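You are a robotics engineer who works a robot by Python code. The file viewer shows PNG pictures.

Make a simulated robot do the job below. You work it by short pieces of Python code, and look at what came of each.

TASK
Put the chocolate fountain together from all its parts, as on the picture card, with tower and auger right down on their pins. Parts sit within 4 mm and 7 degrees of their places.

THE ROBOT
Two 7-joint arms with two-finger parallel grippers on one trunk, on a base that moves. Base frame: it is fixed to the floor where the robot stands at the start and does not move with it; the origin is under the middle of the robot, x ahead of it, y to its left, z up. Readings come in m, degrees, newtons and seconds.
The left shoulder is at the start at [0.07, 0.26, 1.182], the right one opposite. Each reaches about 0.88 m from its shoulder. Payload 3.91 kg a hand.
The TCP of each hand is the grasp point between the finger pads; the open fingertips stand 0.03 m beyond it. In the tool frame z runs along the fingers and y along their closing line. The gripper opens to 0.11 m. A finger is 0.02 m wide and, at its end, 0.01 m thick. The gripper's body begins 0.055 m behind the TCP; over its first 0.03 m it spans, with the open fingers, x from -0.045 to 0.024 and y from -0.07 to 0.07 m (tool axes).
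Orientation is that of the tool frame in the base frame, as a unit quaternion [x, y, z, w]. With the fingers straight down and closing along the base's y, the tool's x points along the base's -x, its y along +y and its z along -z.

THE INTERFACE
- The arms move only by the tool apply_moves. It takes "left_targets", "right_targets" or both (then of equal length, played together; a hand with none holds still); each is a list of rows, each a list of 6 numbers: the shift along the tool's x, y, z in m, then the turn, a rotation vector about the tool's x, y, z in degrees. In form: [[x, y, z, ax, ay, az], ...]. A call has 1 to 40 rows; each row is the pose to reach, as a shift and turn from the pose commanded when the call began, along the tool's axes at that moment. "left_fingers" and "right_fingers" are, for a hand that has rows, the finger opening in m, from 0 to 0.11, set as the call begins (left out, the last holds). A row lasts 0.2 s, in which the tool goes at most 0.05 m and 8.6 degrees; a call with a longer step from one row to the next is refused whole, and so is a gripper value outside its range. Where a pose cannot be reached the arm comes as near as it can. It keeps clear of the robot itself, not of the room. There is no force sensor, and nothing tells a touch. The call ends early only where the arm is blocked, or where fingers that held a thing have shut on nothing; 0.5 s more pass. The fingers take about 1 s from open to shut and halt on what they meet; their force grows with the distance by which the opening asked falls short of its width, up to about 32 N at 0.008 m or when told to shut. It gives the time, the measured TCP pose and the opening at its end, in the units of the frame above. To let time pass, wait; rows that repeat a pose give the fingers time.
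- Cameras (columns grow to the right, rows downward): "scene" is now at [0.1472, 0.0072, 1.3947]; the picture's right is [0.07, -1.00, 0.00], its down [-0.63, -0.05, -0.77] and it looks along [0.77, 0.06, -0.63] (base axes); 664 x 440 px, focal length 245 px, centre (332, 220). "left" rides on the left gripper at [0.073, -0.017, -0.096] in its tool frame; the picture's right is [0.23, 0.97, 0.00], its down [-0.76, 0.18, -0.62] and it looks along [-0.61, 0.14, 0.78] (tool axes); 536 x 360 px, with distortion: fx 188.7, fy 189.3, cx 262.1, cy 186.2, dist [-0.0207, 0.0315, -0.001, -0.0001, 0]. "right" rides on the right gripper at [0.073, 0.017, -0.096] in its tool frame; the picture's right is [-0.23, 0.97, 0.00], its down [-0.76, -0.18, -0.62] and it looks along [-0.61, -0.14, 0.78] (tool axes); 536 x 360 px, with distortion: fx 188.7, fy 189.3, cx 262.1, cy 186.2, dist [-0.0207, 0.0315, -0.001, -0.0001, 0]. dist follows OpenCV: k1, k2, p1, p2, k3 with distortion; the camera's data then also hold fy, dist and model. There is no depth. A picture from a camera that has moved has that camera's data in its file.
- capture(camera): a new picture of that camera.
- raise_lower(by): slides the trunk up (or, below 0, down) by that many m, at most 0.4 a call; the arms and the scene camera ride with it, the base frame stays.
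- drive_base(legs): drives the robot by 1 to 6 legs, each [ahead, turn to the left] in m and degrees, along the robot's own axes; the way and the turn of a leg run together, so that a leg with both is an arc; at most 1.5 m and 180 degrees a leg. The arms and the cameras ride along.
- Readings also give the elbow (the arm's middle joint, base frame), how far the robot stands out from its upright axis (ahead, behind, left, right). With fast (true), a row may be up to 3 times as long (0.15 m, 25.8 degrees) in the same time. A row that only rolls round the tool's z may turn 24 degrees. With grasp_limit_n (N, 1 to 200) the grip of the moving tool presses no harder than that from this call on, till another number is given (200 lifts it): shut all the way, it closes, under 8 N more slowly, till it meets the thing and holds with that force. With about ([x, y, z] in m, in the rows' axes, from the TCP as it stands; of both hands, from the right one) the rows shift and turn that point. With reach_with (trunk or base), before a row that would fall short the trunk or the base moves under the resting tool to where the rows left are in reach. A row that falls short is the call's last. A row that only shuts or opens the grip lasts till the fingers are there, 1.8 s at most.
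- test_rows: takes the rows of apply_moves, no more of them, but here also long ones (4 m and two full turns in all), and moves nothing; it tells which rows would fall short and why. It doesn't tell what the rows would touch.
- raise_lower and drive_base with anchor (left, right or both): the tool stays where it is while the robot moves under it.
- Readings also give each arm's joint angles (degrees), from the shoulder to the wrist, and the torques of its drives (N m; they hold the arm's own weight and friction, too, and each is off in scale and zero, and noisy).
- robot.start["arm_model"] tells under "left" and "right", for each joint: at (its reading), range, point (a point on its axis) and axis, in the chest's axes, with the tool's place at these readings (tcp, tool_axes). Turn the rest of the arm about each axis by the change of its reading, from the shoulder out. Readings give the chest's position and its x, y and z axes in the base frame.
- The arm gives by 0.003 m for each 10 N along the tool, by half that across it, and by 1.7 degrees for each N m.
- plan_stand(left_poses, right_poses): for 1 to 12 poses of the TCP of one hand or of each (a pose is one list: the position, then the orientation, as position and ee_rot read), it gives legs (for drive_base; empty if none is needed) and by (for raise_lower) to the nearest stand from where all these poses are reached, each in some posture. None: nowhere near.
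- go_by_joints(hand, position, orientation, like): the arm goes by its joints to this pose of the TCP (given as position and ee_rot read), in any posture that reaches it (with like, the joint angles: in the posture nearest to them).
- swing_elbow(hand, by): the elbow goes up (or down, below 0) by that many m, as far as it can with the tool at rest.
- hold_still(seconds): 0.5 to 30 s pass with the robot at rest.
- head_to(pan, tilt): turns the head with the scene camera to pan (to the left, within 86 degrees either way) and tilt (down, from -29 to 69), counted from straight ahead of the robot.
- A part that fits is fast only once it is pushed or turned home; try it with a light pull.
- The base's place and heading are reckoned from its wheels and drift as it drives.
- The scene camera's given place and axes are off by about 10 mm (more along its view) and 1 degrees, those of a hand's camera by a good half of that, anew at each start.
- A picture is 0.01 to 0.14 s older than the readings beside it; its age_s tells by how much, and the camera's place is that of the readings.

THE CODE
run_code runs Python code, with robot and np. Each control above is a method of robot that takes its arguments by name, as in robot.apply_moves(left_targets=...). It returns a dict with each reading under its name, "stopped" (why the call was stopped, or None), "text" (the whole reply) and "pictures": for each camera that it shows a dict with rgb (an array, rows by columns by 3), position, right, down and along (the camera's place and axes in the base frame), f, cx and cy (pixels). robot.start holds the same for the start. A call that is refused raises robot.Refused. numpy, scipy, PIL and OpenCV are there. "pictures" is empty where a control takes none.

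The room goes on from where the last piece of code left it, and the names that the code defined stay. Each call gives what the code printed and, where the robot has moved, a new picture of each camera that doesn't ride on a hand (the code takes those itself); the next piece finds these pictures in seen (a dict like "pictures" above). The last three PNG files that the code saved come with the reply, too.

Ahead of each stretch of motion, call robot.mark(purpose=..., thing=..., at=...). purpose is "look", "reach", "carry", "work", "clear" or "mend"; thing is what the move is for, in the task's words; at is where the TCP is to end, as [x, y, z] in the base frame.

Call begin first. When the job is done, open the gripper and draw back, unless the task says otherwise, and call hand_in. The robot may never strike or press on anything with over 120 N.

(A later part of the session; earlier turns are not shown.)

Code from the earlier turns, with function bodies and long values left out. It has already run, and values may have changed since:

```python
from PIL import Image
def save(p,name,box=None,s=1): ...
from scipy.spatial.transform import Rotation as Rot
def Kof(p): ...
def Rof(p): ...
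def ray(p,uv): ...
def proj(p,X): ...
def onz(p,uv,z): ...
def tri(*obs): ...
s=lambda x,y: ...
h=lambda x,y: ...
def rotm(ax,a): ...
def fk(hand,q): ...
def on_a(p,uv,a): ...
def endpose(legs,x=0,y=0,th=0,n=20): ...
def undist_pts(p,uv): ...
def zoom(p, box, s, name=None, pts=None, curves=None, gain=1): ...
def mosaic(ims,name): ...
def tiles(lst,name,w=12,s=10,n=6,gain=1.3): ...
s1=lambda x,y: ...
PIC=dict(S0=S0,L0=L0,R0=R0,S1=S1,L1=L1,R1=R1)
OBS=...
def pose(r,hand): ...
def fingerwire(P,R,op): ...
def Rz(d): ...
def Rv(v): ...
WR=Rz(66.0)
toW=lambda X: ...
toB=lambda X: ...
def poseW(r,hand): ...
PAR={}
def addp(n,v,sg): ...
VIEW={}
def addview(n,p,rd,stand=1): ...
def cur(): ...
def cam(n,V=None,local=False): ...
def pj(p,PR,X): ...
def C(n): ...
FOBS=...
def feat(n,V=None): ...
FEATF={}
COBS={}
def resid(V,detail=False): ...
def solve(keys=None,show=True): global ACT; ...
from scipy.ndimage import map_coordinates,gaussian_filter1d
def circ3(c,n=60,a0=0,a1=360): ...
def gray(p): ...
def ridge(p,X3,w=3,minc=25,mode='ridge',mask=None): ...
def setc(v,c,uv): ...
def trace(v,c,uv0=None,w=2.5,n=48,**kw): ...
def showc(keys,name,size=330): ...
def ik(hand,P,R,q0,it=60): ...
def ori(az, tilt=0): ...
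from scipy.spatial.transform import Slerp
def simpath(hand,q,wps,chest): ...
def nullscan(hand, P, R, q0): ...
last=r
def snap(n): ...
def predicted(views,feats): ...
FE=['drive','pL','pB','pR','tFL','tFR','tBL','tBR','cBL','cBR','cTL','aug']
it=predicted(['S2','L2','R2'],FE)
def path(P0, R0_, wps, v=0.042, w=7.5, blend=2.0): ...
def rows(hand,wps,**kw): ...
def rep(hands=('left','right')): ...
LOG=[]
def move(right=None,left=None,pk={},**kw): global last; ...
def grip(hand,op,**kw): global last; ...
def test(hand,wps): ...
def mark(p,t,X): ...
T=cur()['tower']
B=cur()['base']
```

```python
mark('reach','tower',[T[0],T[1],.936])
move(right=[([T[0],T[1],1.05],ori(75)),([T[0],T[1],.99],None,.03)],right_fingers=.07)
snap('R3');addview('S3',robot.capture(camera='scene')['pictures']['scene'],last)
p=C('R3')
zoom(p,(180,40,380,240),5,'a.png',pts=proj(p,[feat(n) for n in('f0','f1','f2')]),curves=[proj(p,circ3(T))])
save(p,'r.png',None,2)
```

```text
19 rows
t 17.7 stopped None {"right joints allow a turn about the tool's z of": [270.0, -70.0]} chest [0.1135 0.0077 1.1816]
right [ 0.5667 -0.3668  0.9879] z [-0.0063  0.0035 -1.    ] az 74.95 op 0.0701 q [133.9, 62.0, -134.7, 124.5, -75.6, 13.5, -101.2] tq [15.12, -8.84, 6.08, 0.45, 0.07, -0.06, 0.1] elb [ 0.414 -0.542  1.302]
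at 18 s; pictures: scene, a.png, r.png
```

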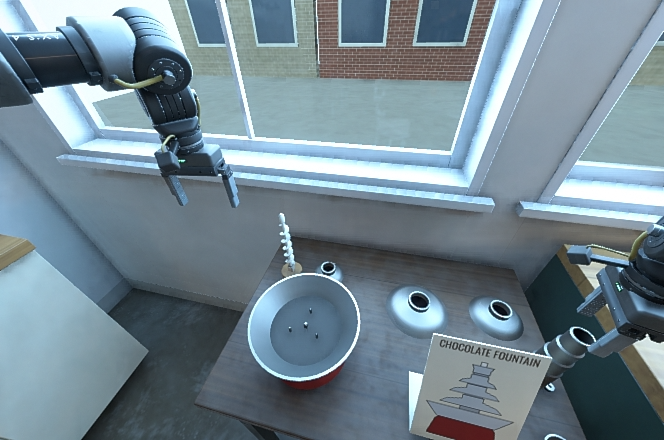

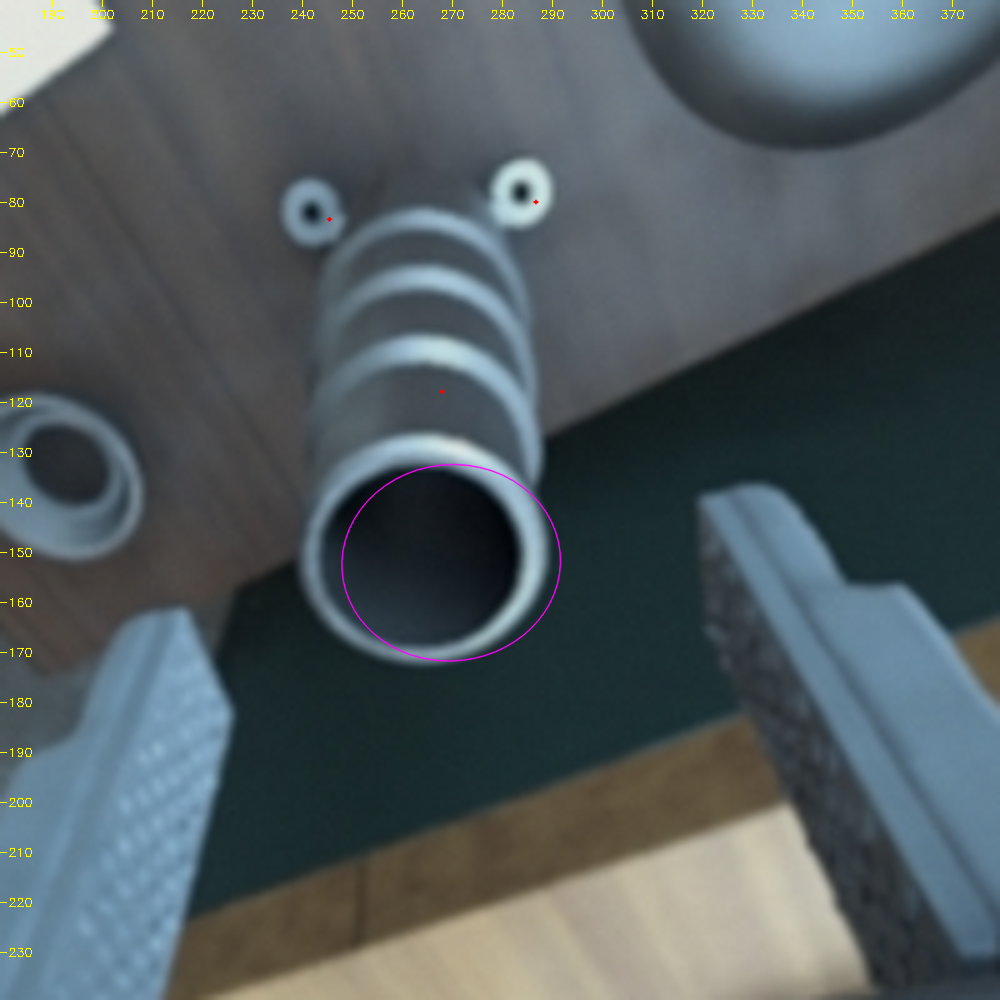

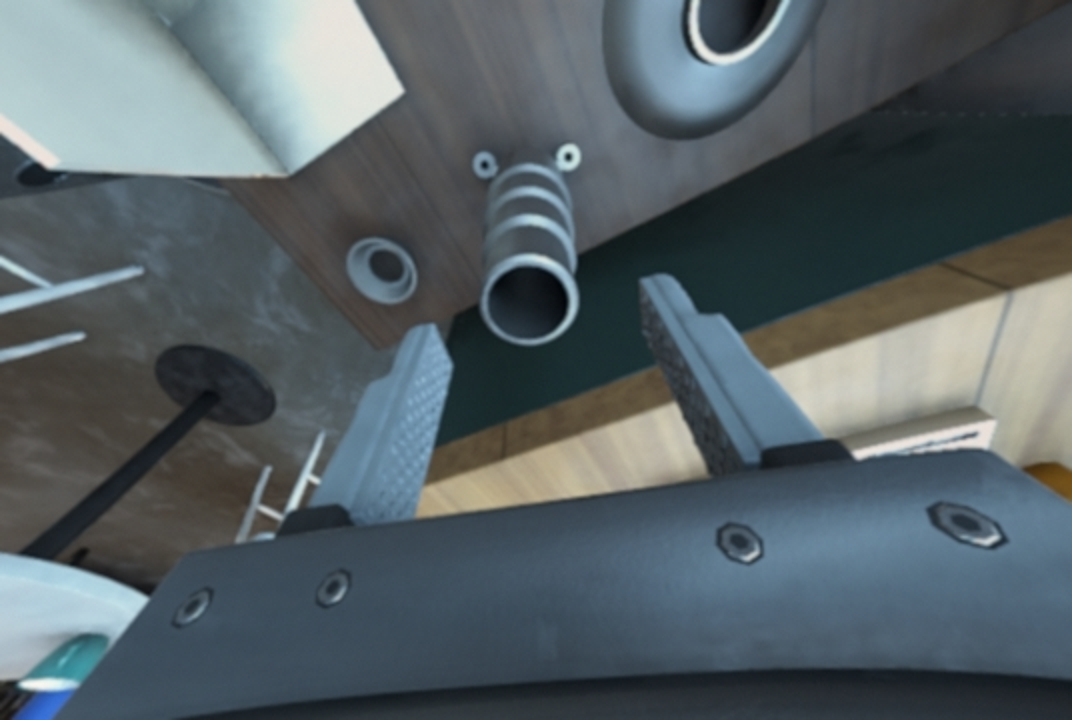

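```python
OBS['R3','f0']=(283.7,77.9);OBS['R3','f1']=(241.8,81.9)
FOBS+=[('R3','right',1,-1,(216.8,161.0)),('R3','right',-1,-1,(226.5,181.8)),('R3','right',1,1,(319.2,138.8)),('R3','right',-1,1,(320.3,165))]
print(trace('R3','tower',(264.6,149.7),w=3),trace('R3','crown',h(382,271),w=2,minc=15))
for v,c in[('S3','tower'),('S3','small'),('S3','big'),('S3','mid')]: print(trace(v,c,w=2),end=' ')
trace('S3','rim',w=1.5,n=90)
solve(show=False);print(trace('R3','mid',w=4,n=90));solve()
print({k:PAR[k][0] for k in PAR if k[0]=='v'})
showc([k for k in COBS if k[0][1]=='3' and k[1]!='rim'],'a.png')
p=C('S3');zoom(p,(555,280,645,370),10,'b.png',curves=[proj(p,c) for c in fingerwire(*poseW(last,'right'),.0701)],gain=1.5)
P,R=poseW(last,'right');print((VIEW['R3']['P']-P)@R,Rot.from_matrix(R.T@VIEW['R3']['R']).as_rotvec(degrees=True), VIEW['S3']['P'],VIEW['S2']['P'])
```

```text
48 26
43 46 37 47 cost 106.8636657447566 1779 {('S1', 'cBL'): np.float64(1.5), ('S1', 'cBR'): np.float64(1.6), ('R1', 'pL'): np.float64(1.4), ('R0', 'pL'): np.float64(1.3), ('L0', 'f1'): np.float64(2.2), ('R0', 'f6'): np.float64(1.5), ('R3', 'f12'): np.float64(1.6), ('R3', 'f13'): np.float64(3.3), ('R3', 'f14'): np.float64(2.0), ('R3', 'f15'): np.float64(2.0)}
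36
mS [ 0.0022 -0.0076  0.0007 -0.2923 -1.1713  0.4395] +- [0.001  0.0009 0.0009 0.0792 0.0934 0.0734]
mL [-0.0058  0.0006  0.0031 -0.0153 -0.6038 -0.2005] +- [0.0004 0.0005 0.0009 0.1215 0.1056 0.0891]
mR [-0.0048 -0.0013  0.012   0.6323 -0.0417  0.1759] +- [0.0003 0.0005 0.0008 0.073  0.0842 0.0775]
st0 [-0.016   0.0059  2.0952] +- [0.001  0.0016 0.1065]
fing [0.0102 0.0299 0.0005] +- [0.0002 0.0007 0.0002]
screw [ 0.0232  0.0252  0.0459 -0.0645  0.0003] +- [0.0005 0.0003 0.0006 0.0009 0.0002]
zt [0.7401] +- [0.0015]
base [0.5295 0.1639] +- [0.0006 0.0005]
pins [ 0.0369 -1.7056  0.8562  0.8547] +- [0.0002 0.2693 0.0012 0.0013]
tFL [0.3559 0.3838] +- [0.001 0.001]
tFR [ 0.3415 -0.4275] +- [0.001  0.0013]
tBL [0.9167 0.3753] +- [0.0017 0.0012]
tBR [ 0.9031 -0.4361] +- [0.0022 0.002 ]
cBL [ 0.4028 -0.0867] +- [0.0007 0.0007]
cBR [ 0.3999 -0.2683] +- [0.0007 0.001 ]
cTL [ 0.4987 -0.0883  0.9749] +- [0.0013 0.0009 0.0023]
aug [0.7518 0.2894 0.9856] +- [0.0018 0.0013 0.0021]
rim [0.8817 0.122 ] +- [0.0012 0.0002]
tower [ 0.5647 -0.3625  0.943   0.0171] +- [0.0005 0.0007 0.0011 0.0001]
small [0.7651 0.1658 0.7768 0.021 ] +- [0.001  0.0006 0.0015 0.0001]
big [ 0.6923 -0.1137  0.7859  0.0272] +- [0.001  0.0007 0.0016 0.0001]
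mid [ 0.7137 -0.3308  0.7794  0.0242] +- [0.0008 0.0009 0.0015 0.0002]
crown [ 0.4248 -0.3585  0.7666  0.0272] +- [0.0007 0.0008 0.0014 0.0001]
st2 [0.0003 0.0003 0.2321] +- [0.0007 0.001  0.0872]
feet [6.3334 0.0074] +- [0.5869 0.0016]
cost 107.5649722835677 1815 {('S1', 'cBL'): np.float64(1.5), ('S1', 'cBR'): np.float64(1.6), ('R1', 'pL'): np.float64(1.4), ('R0', 'pL'): np.float64(1.3), ('L0', 'f1'): np.float64(2.2), ('R0', 'f6'): np.float64(1.5), ('R3', 'f12'): np.float64(1.6), ('R3', 'f13'): np.float64(3.3), ('R3', 'f14'): np.float64(2.0), ('R3', 'f15'): np.float64(2.0)}
{'vS0': array([-0.    ,  0.0002, -0.0001,  0.0053,  0.0359, -0.0175]), 'vL0': array([ 0.0001, -0.0002,  0.0004, -0.096 , -0.018 ,  0.0109]), 'vR0': array([-0.0001, -0.    , -0.    , -0.0307,  0.0218,  0.0364]), 'vS1': array([-0.0001, -0.0003,  0.0002, -0.0233,  0.01  , -0.0724]), 'vL1': array([-0.0003,  0.0001,  0.0003,  0.0381, -0.0066, -0.0149]), 'vR1': array([ 0.0004,  0.0002, -0.0001, -0.053 ,  0.0196, -0.0132]), 'vS2': array([ 0.0004,  0.    , -0.0002, -0.0276,  0.0068, -0.0102]), 'vL2': array([ 0.    , -0.0002,  0.0001, -0.0216,  0.006 ,  0.0574]), 'vR2': array([-0.0009,  0.0006, -0.    ,  0.0623,  0.0704, -0.0132]), 'vR3': array([ 0.0002, -0.0003, -0.0004,  0.0374, -0.0968,  0.0074]), 'vS3': array([ 0.0002, -0.0001, -0.0002, -0.0343, -0.009 , -0.0189])}
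[ 0.0748  0.0169 -0.095 ] [-27.4282 -34.5958  98.7755] [0.259  0.0347 1.3948] [0.2575 0.0341 1.3949]
at 18 s; pictures: a.png, b.png
```

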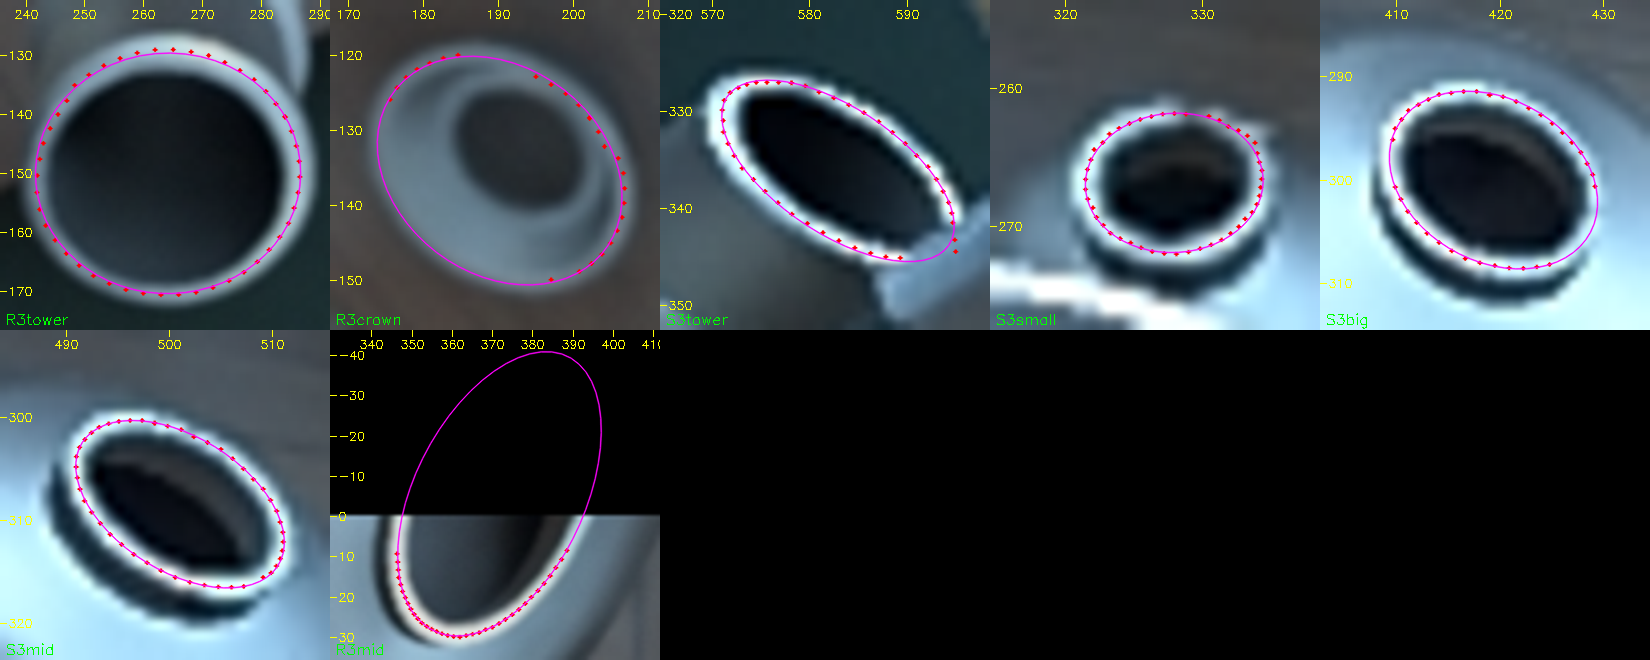

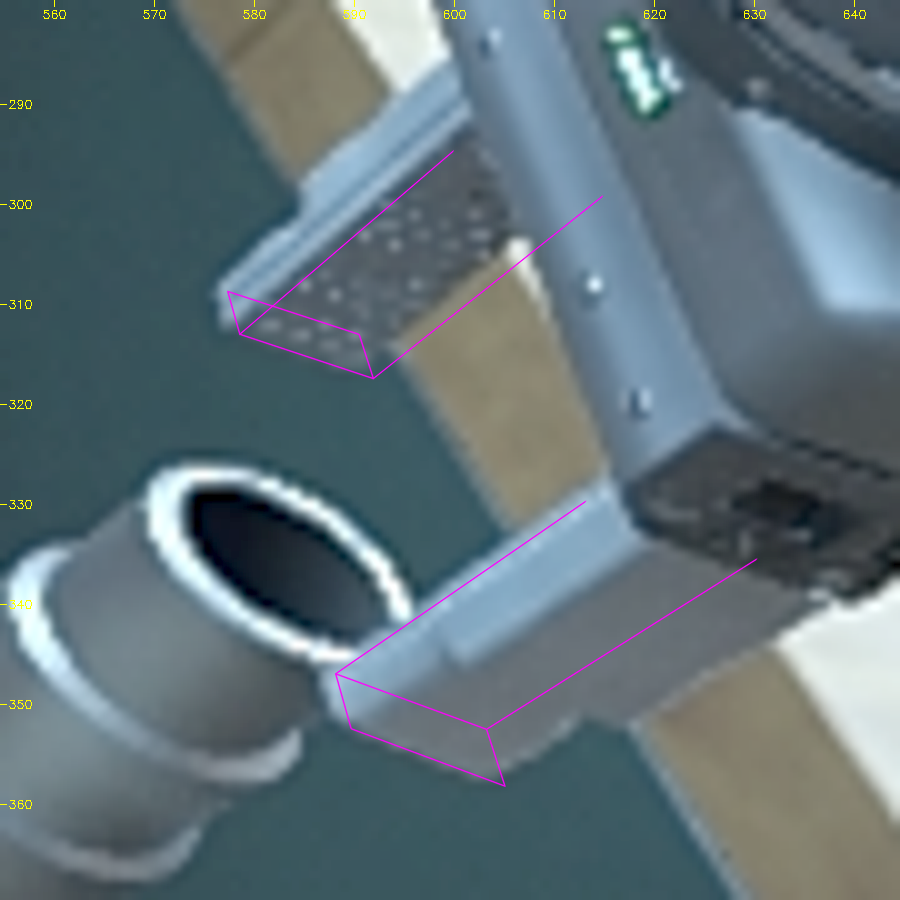

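```python
def orth(M): u,_,vt=np.linalg.svd(M);return u@vt
MOUNT={'L':(np.array([.073,-.017,-.096]),orth(np.array([[.2267,.974,0],[-.7618,.1774,-.6231],[-.6069,.1411,.7822]]).T)),
       'R':(np.array([.073,.017,-.096]),orth(np.array([[-.2267,.974,0],[-.7618,-.1774,-.6231],[-.6069,-.1411,.7822]]).T))}
HN={'L':'left','R':'right'}
def fixview(n,wr=.5):
    if n[0]=='S':return
    w=VIEW[n];p=PIC[n];mp,mr=MOUNT[n[0]]
    Rc=WR.T@Rof(p)@mr.T;Pc=toW(p['position'])-Rc@mp;Pr,Rr=poseW(w['rd'],HN[n[0]])
    P=Pc*(1-wr)+Pr*wr;R=orth(Rc*(1-wr)+Rr*wr)
    w['p'+HN[n[0]]]=(P,R);w['P']=P+R@mp;w['R']=R@mr
    return Pc-Pr,Rot.from_matrix(Rc@Rr.T).as_rotvec(degrees=True)
for n in VIEW: print(n,fixview(n))
VIEW['S0']['pright']=VIEW['R0']['pright'];VIEW['S1']['pleft']=VIEW['L1']['pleft'];VIEW['S3']['pright']=VIEW['R3']['pright']
FOBS+=[('S3','right',1,1,(577,312.4)),('S3','right',-1,1,(590.5,316.8)),('S3','right',1,-1,(586.5,347))]
def snap(n):
    p=robot.capture(camera={'S':'scene','L':'left','R':'right'}[n[0]])['pictures'];addview(n,list(p.values())[0],last);fixview(n);return PIC[n]
def tcp(n):
    # TCP pose of hand view n, consistent with the fit
    P,R=cam(n);m=cur()['m'+n[0]];mp,mr=MOUNT[n[0]]
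    Rt=R@Rv(m[3:]).T@mr.T;return P-Rt@(mp+mr@m[:3]),Rt
def CT(n):
    # the picture with its camera pose in the tool frame
    m=cur()['m'+n[0]];mp,mr=MOUNT[n[0]];R=mr@Rv(m[3:]);q=dict(PIC[n]);q.update(position=mp+mr@m[:3],right=R[:,0],down=R[:,1],along=R[:,2]);return q
solve();print(tcp('R3'))
print([k for k in robot.capture(camera='left')])
```

```text
S0 None
L0 (array([0.    , 0.0011, 0.0013]), array([-0.0035,  0.0046,  0.    ]))
R0 (array([0.0003, 0.0005, 0.0002]), array([-0.091 ,  0.0865, -0.0545]))
S1 None
L1 (array([ 0.0019,  0.0003, -0.0005]), array([-0.0001, -0.0279, -0.0756]))
R1 (array([ 0.0001, -0.0006,  0.0002]), array([ 0.0955, -0.1286, -0.1322]))
S2 None
L2 (array([ 0.0007,  0.0005, -0.0003]), array([ 0.1028, -0.2171, -0.0683]))
R2 (array([ 0.0019,  0.0006, -0.0009]), array([ 0.0073,  0.0413, -0.1318]))
R3 (array([ 0.0003,  0.0017, -0.0009]), array([-0.0504,  0.0371, -0.0707]))
S3 None
mS [ 0.0023 -0.0074 -0.0003 -0.2794 -1.1471  0.4189] +- [0.001  0.0009 0.0007 0.078  0.0818 0.0598]
mL [-0.0052  0.0001  0.0021 -0.1555 -0.5802 -0.1937] +- [0.0004 0.0005 0.0008 0.1191 0.1048 0.0871]
mR [-0.0048 -0.002   0.0119  0.6038 -0.0797  0.179 ] +- [0.0003 0.0005 0.0008 0.0728 0.0815 0.0737]
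st0 [-0.0167  0.0053  2.1569] +- [0.001  0.0016 0.1053]
fing [0.0101 0.0299 0.0003] +- [0.0002 0.0007 0.0002]
screw [ 0.0238  0.0249  0.0454 -0.0641  0.    ] +- [0.0005 0.0003 0.0006 0.0009 0.0002]
zt [0.7398] +- [0.0015]
base [0.5286 0.1638] +- [0.0006 0.0005]
pins [ 0.037  -1.642   0.8559  0.8543] +- [0.0002 0.2679 0.0012 0.0012]
tFL [0.3547 0.3837] +- [0.001 0.001]
tFR [ 0.3408 -0.4284] +- [0.001  0.0013]
tBL [0.9165 0.3759] +- [0.0017 0.0012]
tBR [ 0.9033 -0.4368] +- [0.0022 0.0019]
cBL [ 0.4021 -0.0871] +- [0.0006 0.0007]
cBR [ 0.3993 -0.269 ] +- [0.0007 0.0009]
cTL [ 0.4978 -0.0885  0.975 ] +- [0.0013 0.0008 0.0023]
aug [0.7511 0.2897 0.9855] +- [0.0018 0.0013 0.0021]
rim [0.8814 0.1221] +- [0.0011 0.0002]
tower [ 0.5644 -0.3633  0.9429  0.0171] +- [0.0005 0.0007 0.0011 0.0001]
small [0.7646 0.1658 0.7764 0.021 ] +- [0.001  0.0006 0.0014 0.0001]
big [ 0.692  -0.1141  0.7855  0.0272] +- [0.001  0.0007 0.0016 0.0001]
mid [ 0.7136 -0.3314  0.779   0.0243] +- [0.0008 0.0008 0.0015 0.0002]
crown [ 0.4243 -0.3592  0.7662  0.0272] +- [0.0006 0.0007 0.0013 0.0001]
st2 [ 0.0002 -0.0001  0.2241] +- [0.0007 0.001  0.087 ]
feet [6.364  0.0074] +- [0.5874 0.0016]
cost 84.81424774614713 1821 {('S1', 'cBL'): np.float64(1.4), ('S1', 'cBR'): np.float64(1.5), ('R1', 'pL'): np.float64(1.5), ('R0', 'pL'): np.float64(1.3), ('L0', 'f1'): np.float64(2.0), ('R3', 'f13'): np.float64(1.5)}
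(array([ 0.5669, -0.3664,  0.987 ]), array([[ 0.2601,  0.9656, -0.005 ],
       [ 0.9656, -0.2601,  0.0034],
       [ 0.0019, -0.0057, -1.    ]]))
['stopped', 'text', 'taken', 'pictures']
at 18 s; pictures: none, as the robot has not moved
```

```python
NOW={}
def nowpose(hand):
    return NOW[hand][1] if hand in NOW and NOW[hand][0]==last['t'] else poseW(last,hand)
def setnow(n): NOW[HN[n[0]]]=(last['t'],tcp(n))
def rows(hand,wps,**kw):
    P0,R0_=nowpose(hand)
    return [np.r_[(P-P0)@R0_,Rot.from_matrix(R0_.T@R).as_rotvec(degrees=True)].round(5).tolist() for P,R in path(P0,R0_,wps,**kw)]
setnow('R3');T=cur()['tower']
move(right=[([T[0],T[1],.938],ori(75),.02)])
grip('right',0,grasp_limit_n=22)
snap('R4');p=C('R4')
zoom(p,(200,60,380,280),4.5,'a.png',pts=proj(p,[feat(n) for n in('f0','f1')]),curves=[proj(p,circ3(T))]);
```

```text
5 rows
t 19.1 stopped None {"right joints allow a turn about the tool's z of": [270.0, -70.0]} chest [0.1134 0.0079 1.1816]
right [ 0.5645 -0.3627  0.9391] z [ 0.0043 -0.0037 -1.    ] az 74.85 op 0.0701 q [126.0, 62.2, -135.3, 125.0, -70.8, 5.7, -100.3] tq [15.22, -7.27, 5.7, 0.77, 0.02, -0.09, -0.06] elb [ 0.426 -0.54   1.278]
t 21.1 stopped None {"right joints allow a turn about the tool's z of": [270.0, -70.0]} chest [0.1133 0.0079 1.1816]
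right [ 0.5645 -0.363   0.9392] z [ 0.0021 -0.0018 -1.    ] az 74.85 op 0.0374 q [125.9, 62.2, -135.2, 124.8, -70.9, 6.0, -100.5] tq [15.21, -7.92, 5.62, 0.54, 0.0, -0.09, 0.01] elb [ 0.426 -0.54   1.278]
at 21 s; pictures: scene, a.png
```

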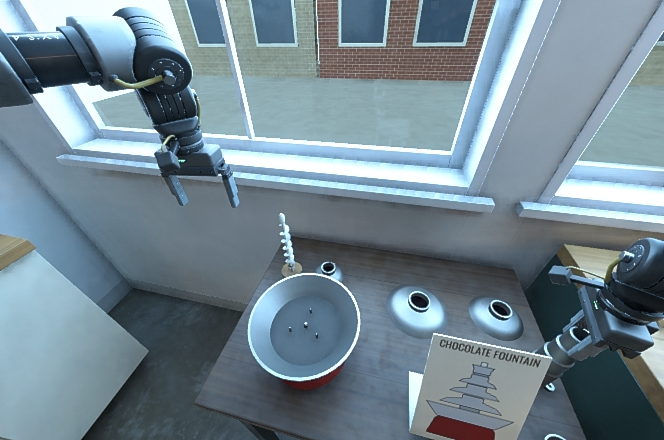

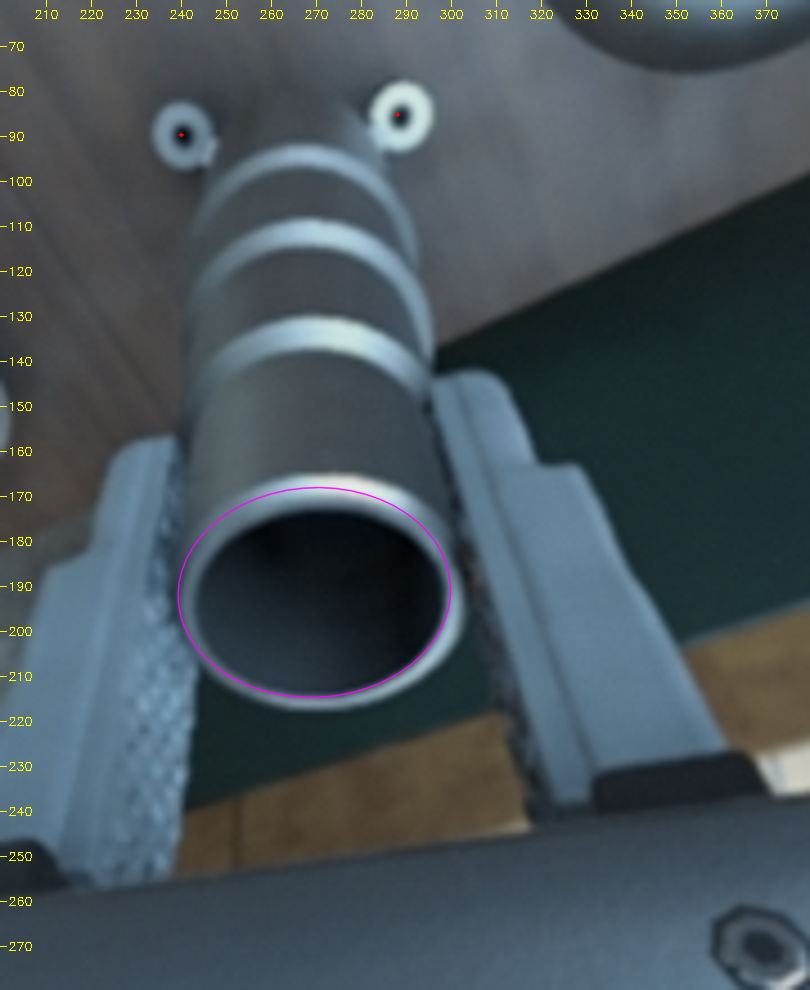

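```python
def blob(p,uv,r=3,dark=False,it=4):
    G=gray(p);u,v=uv
    for _ in range(it):
        yy,xx=np.mgrid[-r:r+.01:.2,-r:r+.01:.2];m=xx**2+yy**2<=r*r
        g=map_coordinates(G,[v+yy,u+xx],order=3);g=-g if dark else g
        w=np.clip(g-(g[m].max()+np.median(g[m&(xx**2+yy**2>.6*r*r)]))/2,0,None)*m
        u+=(w*xx).sum()/w.sum();v+=(w*yy).sum()/w.sum()
    return np.array([u,v])
F4=[blob(PIC['R4'],uv,4,True) for uv in((288.8,85.6),(240.4,89.8))];print(F4)
B=cur()['base'];setnow('R4')
mark('carry','tower',[B[0],B[1],1.038])
move(right=[([T[0]+.005,T[1],1.0],None,.03),([.595,-.27,1.09],None),([.585,-.06,1.125],ori(70)),([B[0],B[1],1.125],ori(67))])
snap('R5');snap('S5');p=C('R5')
zoom(p,(215,50,320,130),9,'a.png',pts=proj(p,[feat(n) for n in('pB','pL','drive')]))
print([blob(PIC['R5'],uv,4,True) for uv in F4]);save(p,'r.png',None,2)
```

```text
[array([288.5656,  85.5573]), array([240.318 ,  89.7198])]
18 rows
t 25.2 stopped None {"right joints allow a turn about the tool's z of": [220.0, -60.0]} chest [0.1137 0.0079 1.1821]
right [0.5243 0.1651 1.1252] z [ 0.  0. -1.] az 66.97 op 0.0372 q [131.7, -14.6, -104.0, 84.4, -67.8, 42.3, -47.2] tq [18.98, 8.93, 4.13, -2.87, 0.04, -0.06, -0.05] elb [ 0.474 -0.082  1.417]
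[array([288.9033,  85.3747]), array([240.4234,  90.9915])]
at 25 s; pictures: scene, a.png, r.png
```

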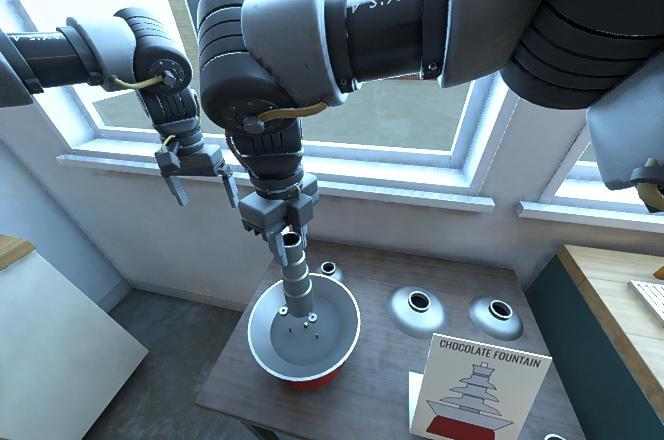

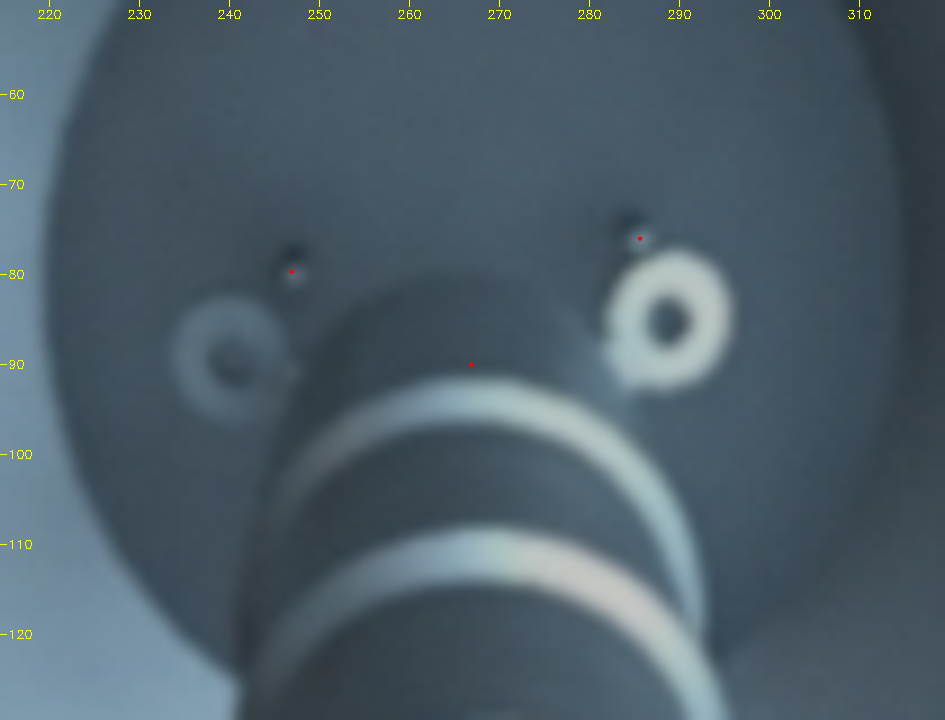

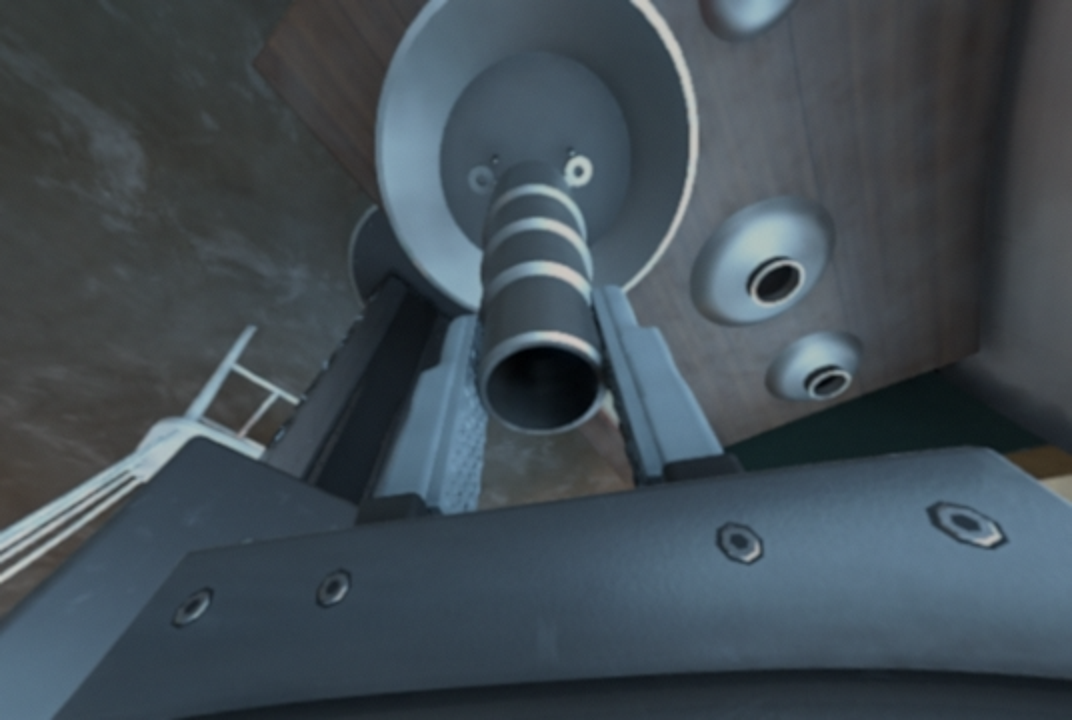

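```python
OBS['R5','pB']=(285.6,76.2);OBS['R5','pL']=(247.2,79.9)
print(trace('R5','rim',w=2,n=90,minc=15),trace('R5','big',w=2.5),trace('R5','mid',w=2.5),trace('S5','rim',w=1.5,n=90),[trace('S5',c,w=2) for c in('small','big','mid')])
solve(show=False);V=cur();print({k:V[k] for k in('zt','base','pins','tower','feet','big','mid','vR5','vS5')})
P4,R4=tcp('R4');P5,R5=tcp('R5');print(P4,P5,R5)
zf=P4[2]-(V['zt'][0]+V['feet'][1])
Ft=[onz(CT('R5'),uv,zf) for uv in([288.9,85.4],[240.6,89.6])];print(Ft,np.linalg.norm(Ft[0]-Ft[1]))
Fw=np.array([P5+R5@f for f in Ft]);Pw=np.array([feat('pB'),feat('pL')]);print(Fw-Pw)
ang=lambda d:np.degrees(np.arctan2(d[1],d[0]))
print('yaw',ang(Fw[1]-Fw[0])-ang(Pw[1]-Pw[0]))
f2=Fw[0]+Rz(60)@(Fw[1]-Fw[0]);p=C('S5')
zoom(p,(270,295,330,345),14,'a.png',pts=proj(p,[Fw[1],f2,feat('pL'),feat('pR')]));
```

```text
29 34 45 78 [48, 40, 48]
cost 95.16680550989301 2159 {('S1', 'cBL'): np.float64(1.5), ('S1', 'cBR'): np.float64(1.5), ('R1', 'pL'): np.float64(1.5), ('R0', 'pL'): np.float64(1.4), ('L0', 'f1'): np.float64(2.0), ('R3', 'f13'): np.float64(1.5)}
{'zt': array([0.7397]), 'base': array([0.5287, 0.1638]), 'pins': array([ 0.0369, -1.6221,  0.8558,  0.8543]), 'tower': array([ 0.5644, -0.3633,  0.9429,  0.0171]), 'feet': array([6.3864, 0.0074]), 'big': array([ 0.6919, -0.1141,  0.7856,  0.0273]), 'mid': array([ 0.7135, -0.3315,  0.7792,  0.0242]), 'vR5': array([ 0.0001, -0.0001, -0.0001,  0.0725,  0.0236, -0.0078]), 'vS5': array([ 0.    , -0.0001, -0.    , -0.0275,  0.0214,  0.0094])}
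[ 0.5651 -0.3637  0.9394] [0.5256 0.1658 1.1249] [[ 0.3922  0.9199 -0.0003]
 [ 0.9199 -0.3922  0.0015]
 [ 0.0013 -0.0009 -1.    ]]
[array([0.0133, 0.0346, 0.1922]), array([ 0.0232, -0.029 ,  0.1922])] 0.06432530488718977
[[-0.003   0.002   0.0769]
 [-0.0031  0.0024  0.0769]]
yaw -0.30224386615057597
at 25 s; pictures: a.png
```

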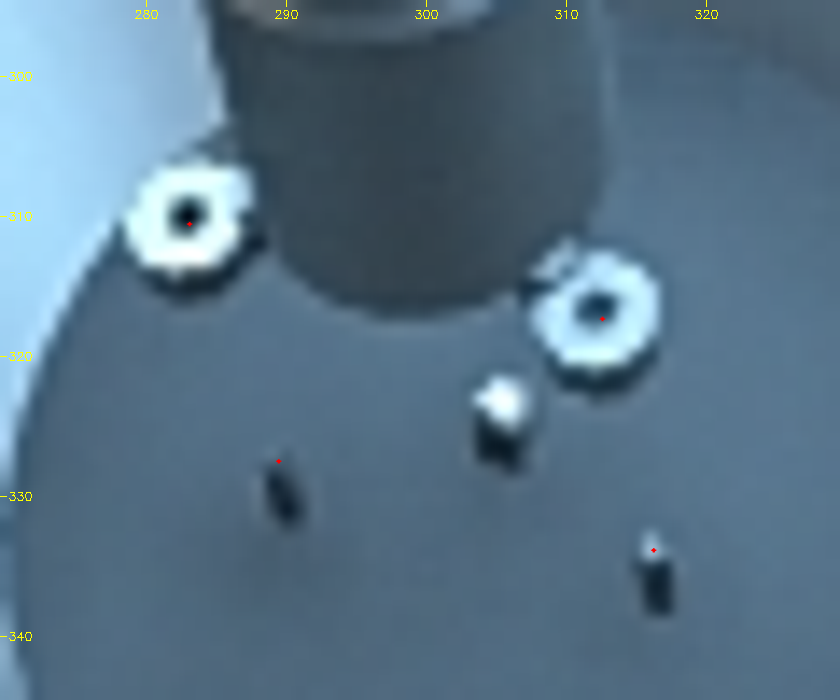

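```python
def rel(hand,d,yaw=0,v=.02,rv=None,**kw):
    P,R=nowpose(hand);Q=Rz(yaw) if rv is None else Rv(rv)
    move(**{hand:[(P+np.array(d),Q@R,v)]},**kw)
setnow('R5');rel('right',[.0033,-.002,-.0645],.3)
snap('R6');snap('S6');P6,R6=tcp('R6');Fw=np.array([P6+R6@f for f in Ft]);f2=Fw[0]+Rz(60)@(Fw[1]-Fw[0]);print(Fw-Pw)
p=C('R6');a=zoom(p,(228,72,302,102),16,gain=1.3)
a2=zoom(p,(228,72,302,102),16,pts=proj(p,Pw),gain=1.3);Image.fromarray(np.vstack([a,a2])).save('a.png')
p=C('S6');zoom(p,(275,310,330,345),16,'b.png',pts=proj(p,[feat('pL'),feat('pR'),feat('pL')+[0,0,.0125],feat('pR')+[0,0,.0125]]));
```

```text
6 rows
t 26.7 stopped None {"right joints allow a turn about the tool's z of": [220.0, -90.0]} chest [0.1136 0.0082 1.1821]
right [0.5296 0.1621 1.0604] z [ 0.  0. -1.] az 67.33 op 0.0372 q [124.5, -14.3, -106.0, 88.9, -65.1, 33.7, -44.2] tq [20.55, 7.01, 5.41, -2.65, 0.05, -0.08, -0.04] elb [ 0.5   -0.084  1.382]
[[ 0.0013 -0.0018  0.0124]
 [ 0.0009 -0.0018  0.0124]]
at 27 s; pictures: scene, a.png, b.png
```

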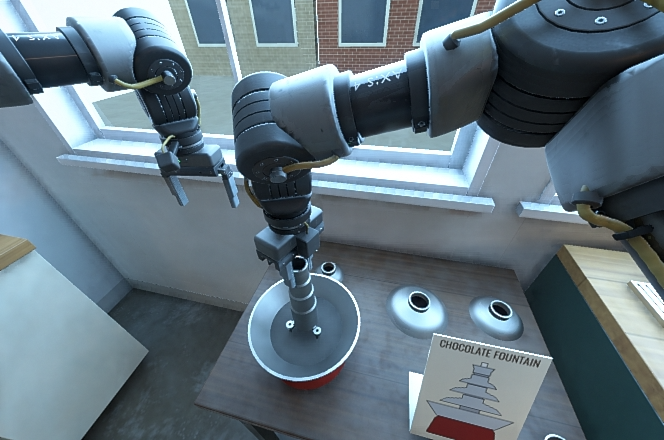

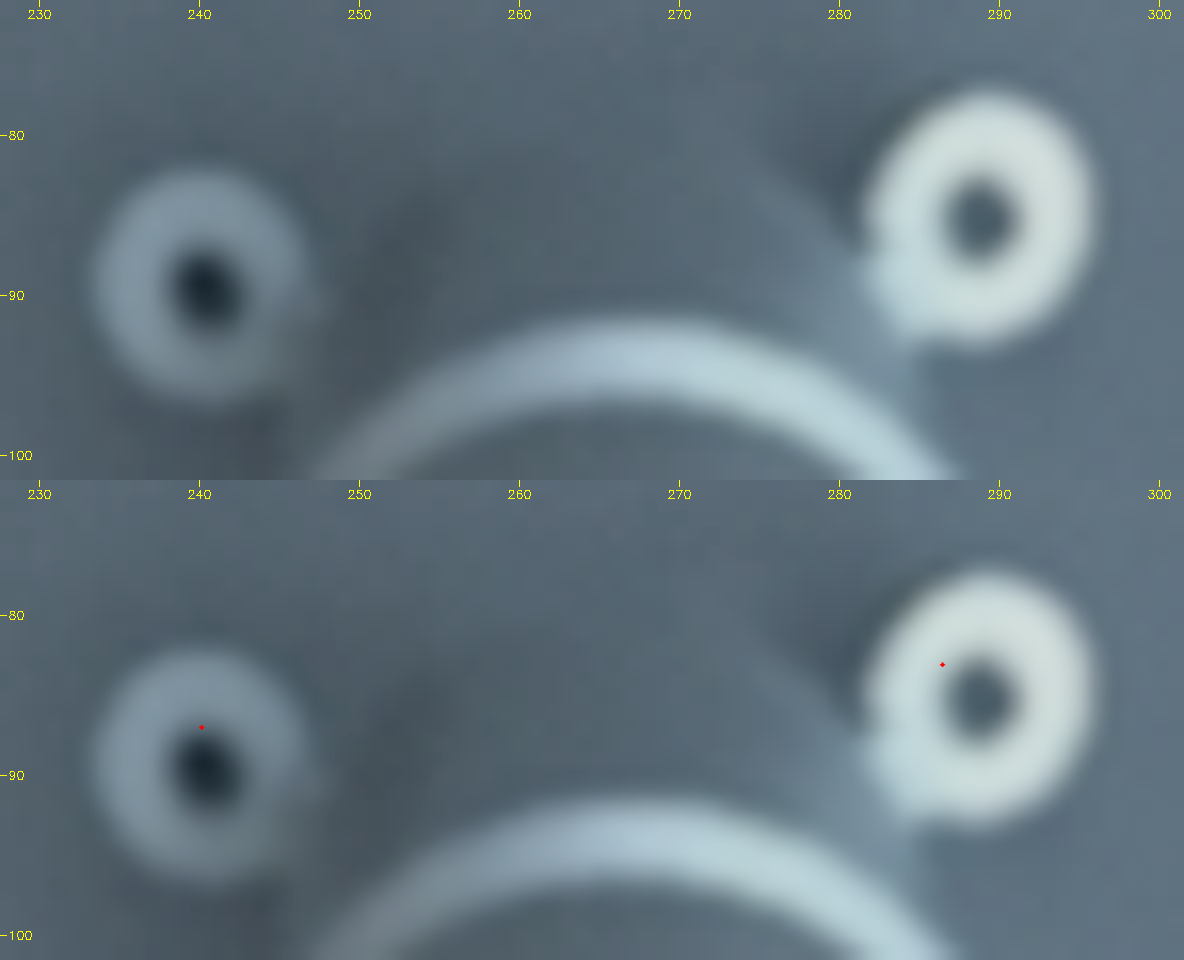

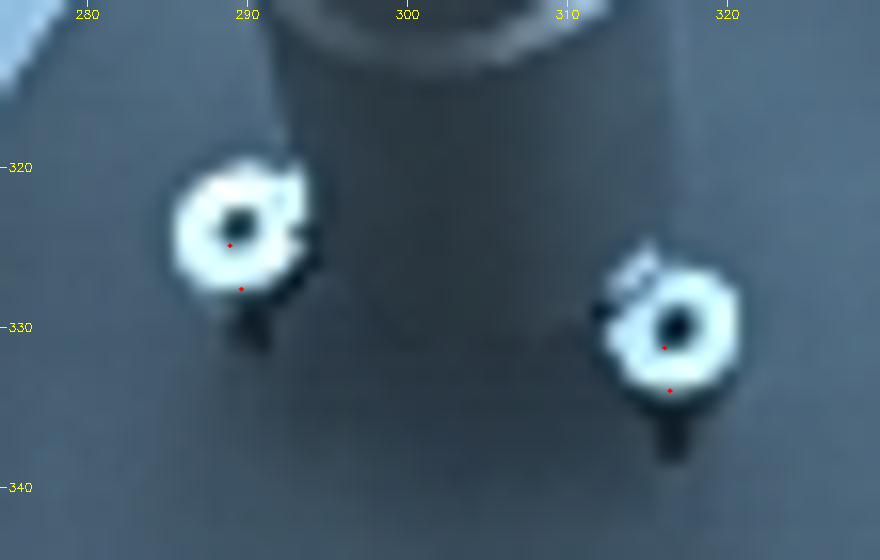

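```python
def reg(v,cs=('rim','small','big','mid')):
    out=[trace(v,c,w=2,n=90 if c=='rim' else 48,minc=15 if c=='rim' else 25) for c in cs];print(out)
    solve(['v'+v],show=False)
reg('R6',('rim','big','mid'));reg('S6')
P6,R6=tcp('R6');Fw=np.array([P6+R6@f for f in Ft]);print(Fw-Pw)
for uv,n in(((289.5,323.8),'pL'),((316.7,330.1),'pR')): print(onz(C('S6'),uv,Fw[0,2]+.001)-feat(n))
```

```text
[25, 40, 46]
cost 90.81839070292132 2117 {('S1', 'cBL'): np.float64(1.5), ('S1', 'cBR'): np.float64(1.5), ('R1', 'pL'): np.float64(1.5), ('R0', 'pL'): np.float64(1.4), ('L0', 'f1'): np.float64(2.0), ('R3', 'f13'): np.float64(1.5)}
[82, 43, 40, 48]
cost 92.7533718378864 2330 {('S1', 'cBL'): np.float64(1.5), ('S1', 'cBR'): np.float64(1.5), ('R1', 'pL'): np.float64(1.5), ('R0', 'pL'): np.float64(1.4), ('L0', 'f1'): np.float64(2.0), ('R3', 'f13'): np.float64(1.5)}
[[ 0.0017 -0.002   0.0124]
 [ 0.0013 -0.002   0.0124]]
[ 0.0019 -0.0012  0.0134]
[ 0.002  -0.0013  0.0134]
at 27 s; pictures: none, as the robot has not moved
```

```python
setnow('R6');P,R=nowpose('right');d=np.array([-.0016,.0017,0])
move(right=[(P+d+[0,0,-.001],R,.003),(P+d+[0,0,-.012],R,.005)],pk=dict(blend=1))
snap('R7');snap('S7');reg('S7');reg('R7',('rim','big','mid'))
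def feetcheck(rv,sv):
    P,R=tcp(rv);Fw=np.array([P+R@f for f in Ft]);print(P,Fw-Pw)
    p=C(rv);zoom(p,(228,72,302,102),16,'a.png',gain=1.3)
    p=C(sv);zoom(p,(275,310,330,345),16,'b.png',pts=proj(p,[feat('pL'),feat('pR')]))
feetcheck('R7','S7')
```

```text
5 rows
t 28.0 stopped None {"right joints allow a turn about the tool's z of": [220.0, -80.0]} chest [0.1136 0.0082 1.1821]
right [0.5282 0.1642 1.0477] z [ 0.002 -0.002 -1.   ] az 67.33 op 0.0372 q [123.2, -14.9, -106.4, 89.1, -64.6, 32.3, -43.5] tq [20.55, 6.78, 5.04, -2.29, 0.01, -0.1, 0.04] elb [ 0.502 -0.078  1.37 ]
[85, 44, 40, 48]
cost 95.55629526556359 2547 {('S1', 'cBL'): np.float64(1.5), ('S1', 'cBR'): np.float64(1.5), ('R1', 'pL'): np.float64(1.5), ('R0', 'pL'): np.float64(1.4), ('L0', 'f1'): np.float64(2.0), ('R3', 'f13'): np.float64(1.5)}
[25, 42, 48]
cost 100.97967688021814 2662 {('S1', 'cBL'): np.float64(1.5), ('S1', 'cBR'): np.float64(1.5), ('R1', 'pL'): np.float64(1.5), ('R0', 'pL'): np.float64(1.4), ('L0', 'f1'): np.float64(2.0), ('R3', 'f13'): np.float64(1.5)}
[0.5283 0.164  1.0481] [[-0.     -0.      0.0001]
 [-0.0004 -0.     -0.    ]]
at 28 s; pictures: scene, a.png, b.png
```

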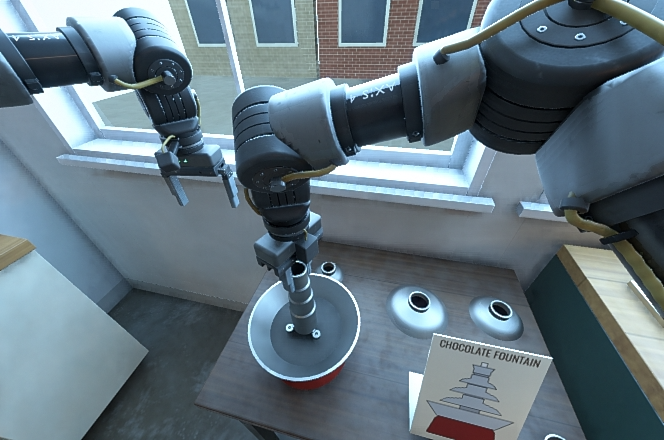

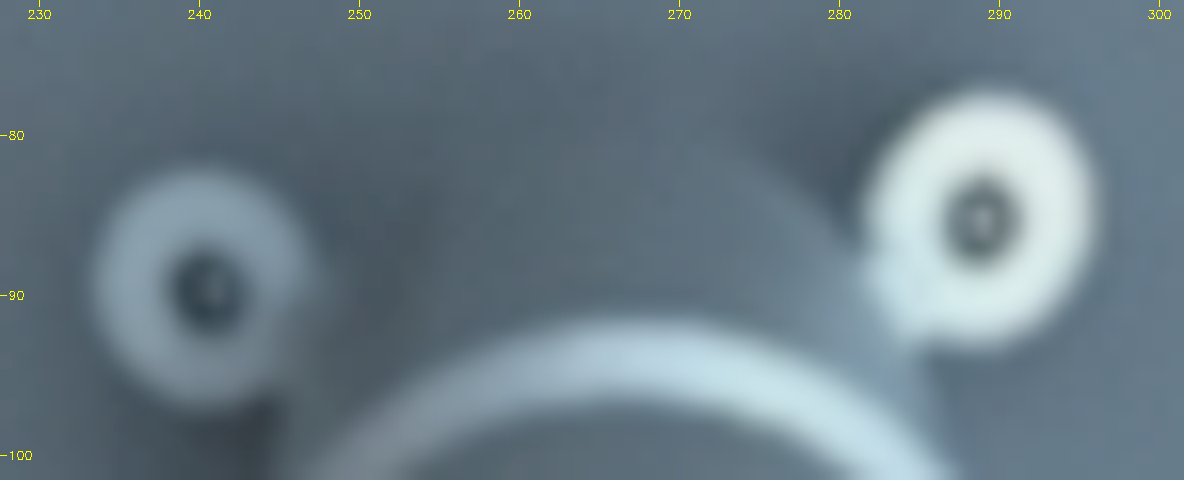

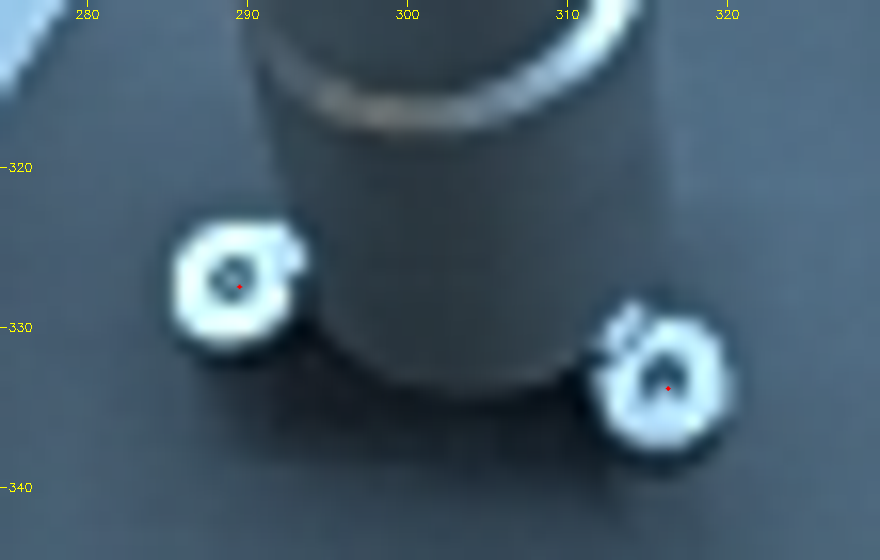

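```python
mark('work','tower',[B[0],B[1],1.037])
setnow('R7');rel('right',[0,0,-.013],v=.006)
snap('R8');snap('S8');reg('S8');reg('R8',('rim','big','mid'));feetcheck('R8','S8')
```

```text
5 rows
t 29.2 stopped None {"right joints allow a turn about the tool's z of": [220.0, -80.0]} chest [0.1124 0.0094 1.1841]
right [0.5283 0.1643 1.0396] z [ 0.  0. -1.] az 67.48 op 0.0372 q [122.1, -15.1, -106.9, 89.3, -64.2, 31.2, -43.3] tq [15.5, 4.46, 3.17, -0.55, 0.38, 0.09, 0.0] elb [ 0.505 -0.076  1.365]
[83, 45, 37, 48]
cost 104.89231016973407 2875 {('S1', 'cBL'): np.float64(1.5), ('S1', 'cBR'): np.float64(1.5), ('R1', 'pL'): np.float64(1.5), ('R0', 'pL'): np.float64(1.4), ('L0', 'f1'): np.float64(2.0), ('R3', 'f13'): np.float64(1.5)}
[22, 41, 45]
cost 111.91237565746349 2983 {('S1', 'cBL'): np.float64(1.5), ('S1', 'cBR'): np.float64(1.5), ('R1', 'pL'): np.float64(1.5), ('R0', 'pL'): np.float64(1.4), ('L0', 'f1'): np.float64(2.0), ('R3', 'f13'): np.float64(1.5)}
[0.5285 0.1643 1.0398] [[-0.0002  0.0006 -0.0082]
 [-0.0006  0.0006 -0.0082]]
at 29 s; pictures: scene, a.png, b.png
```

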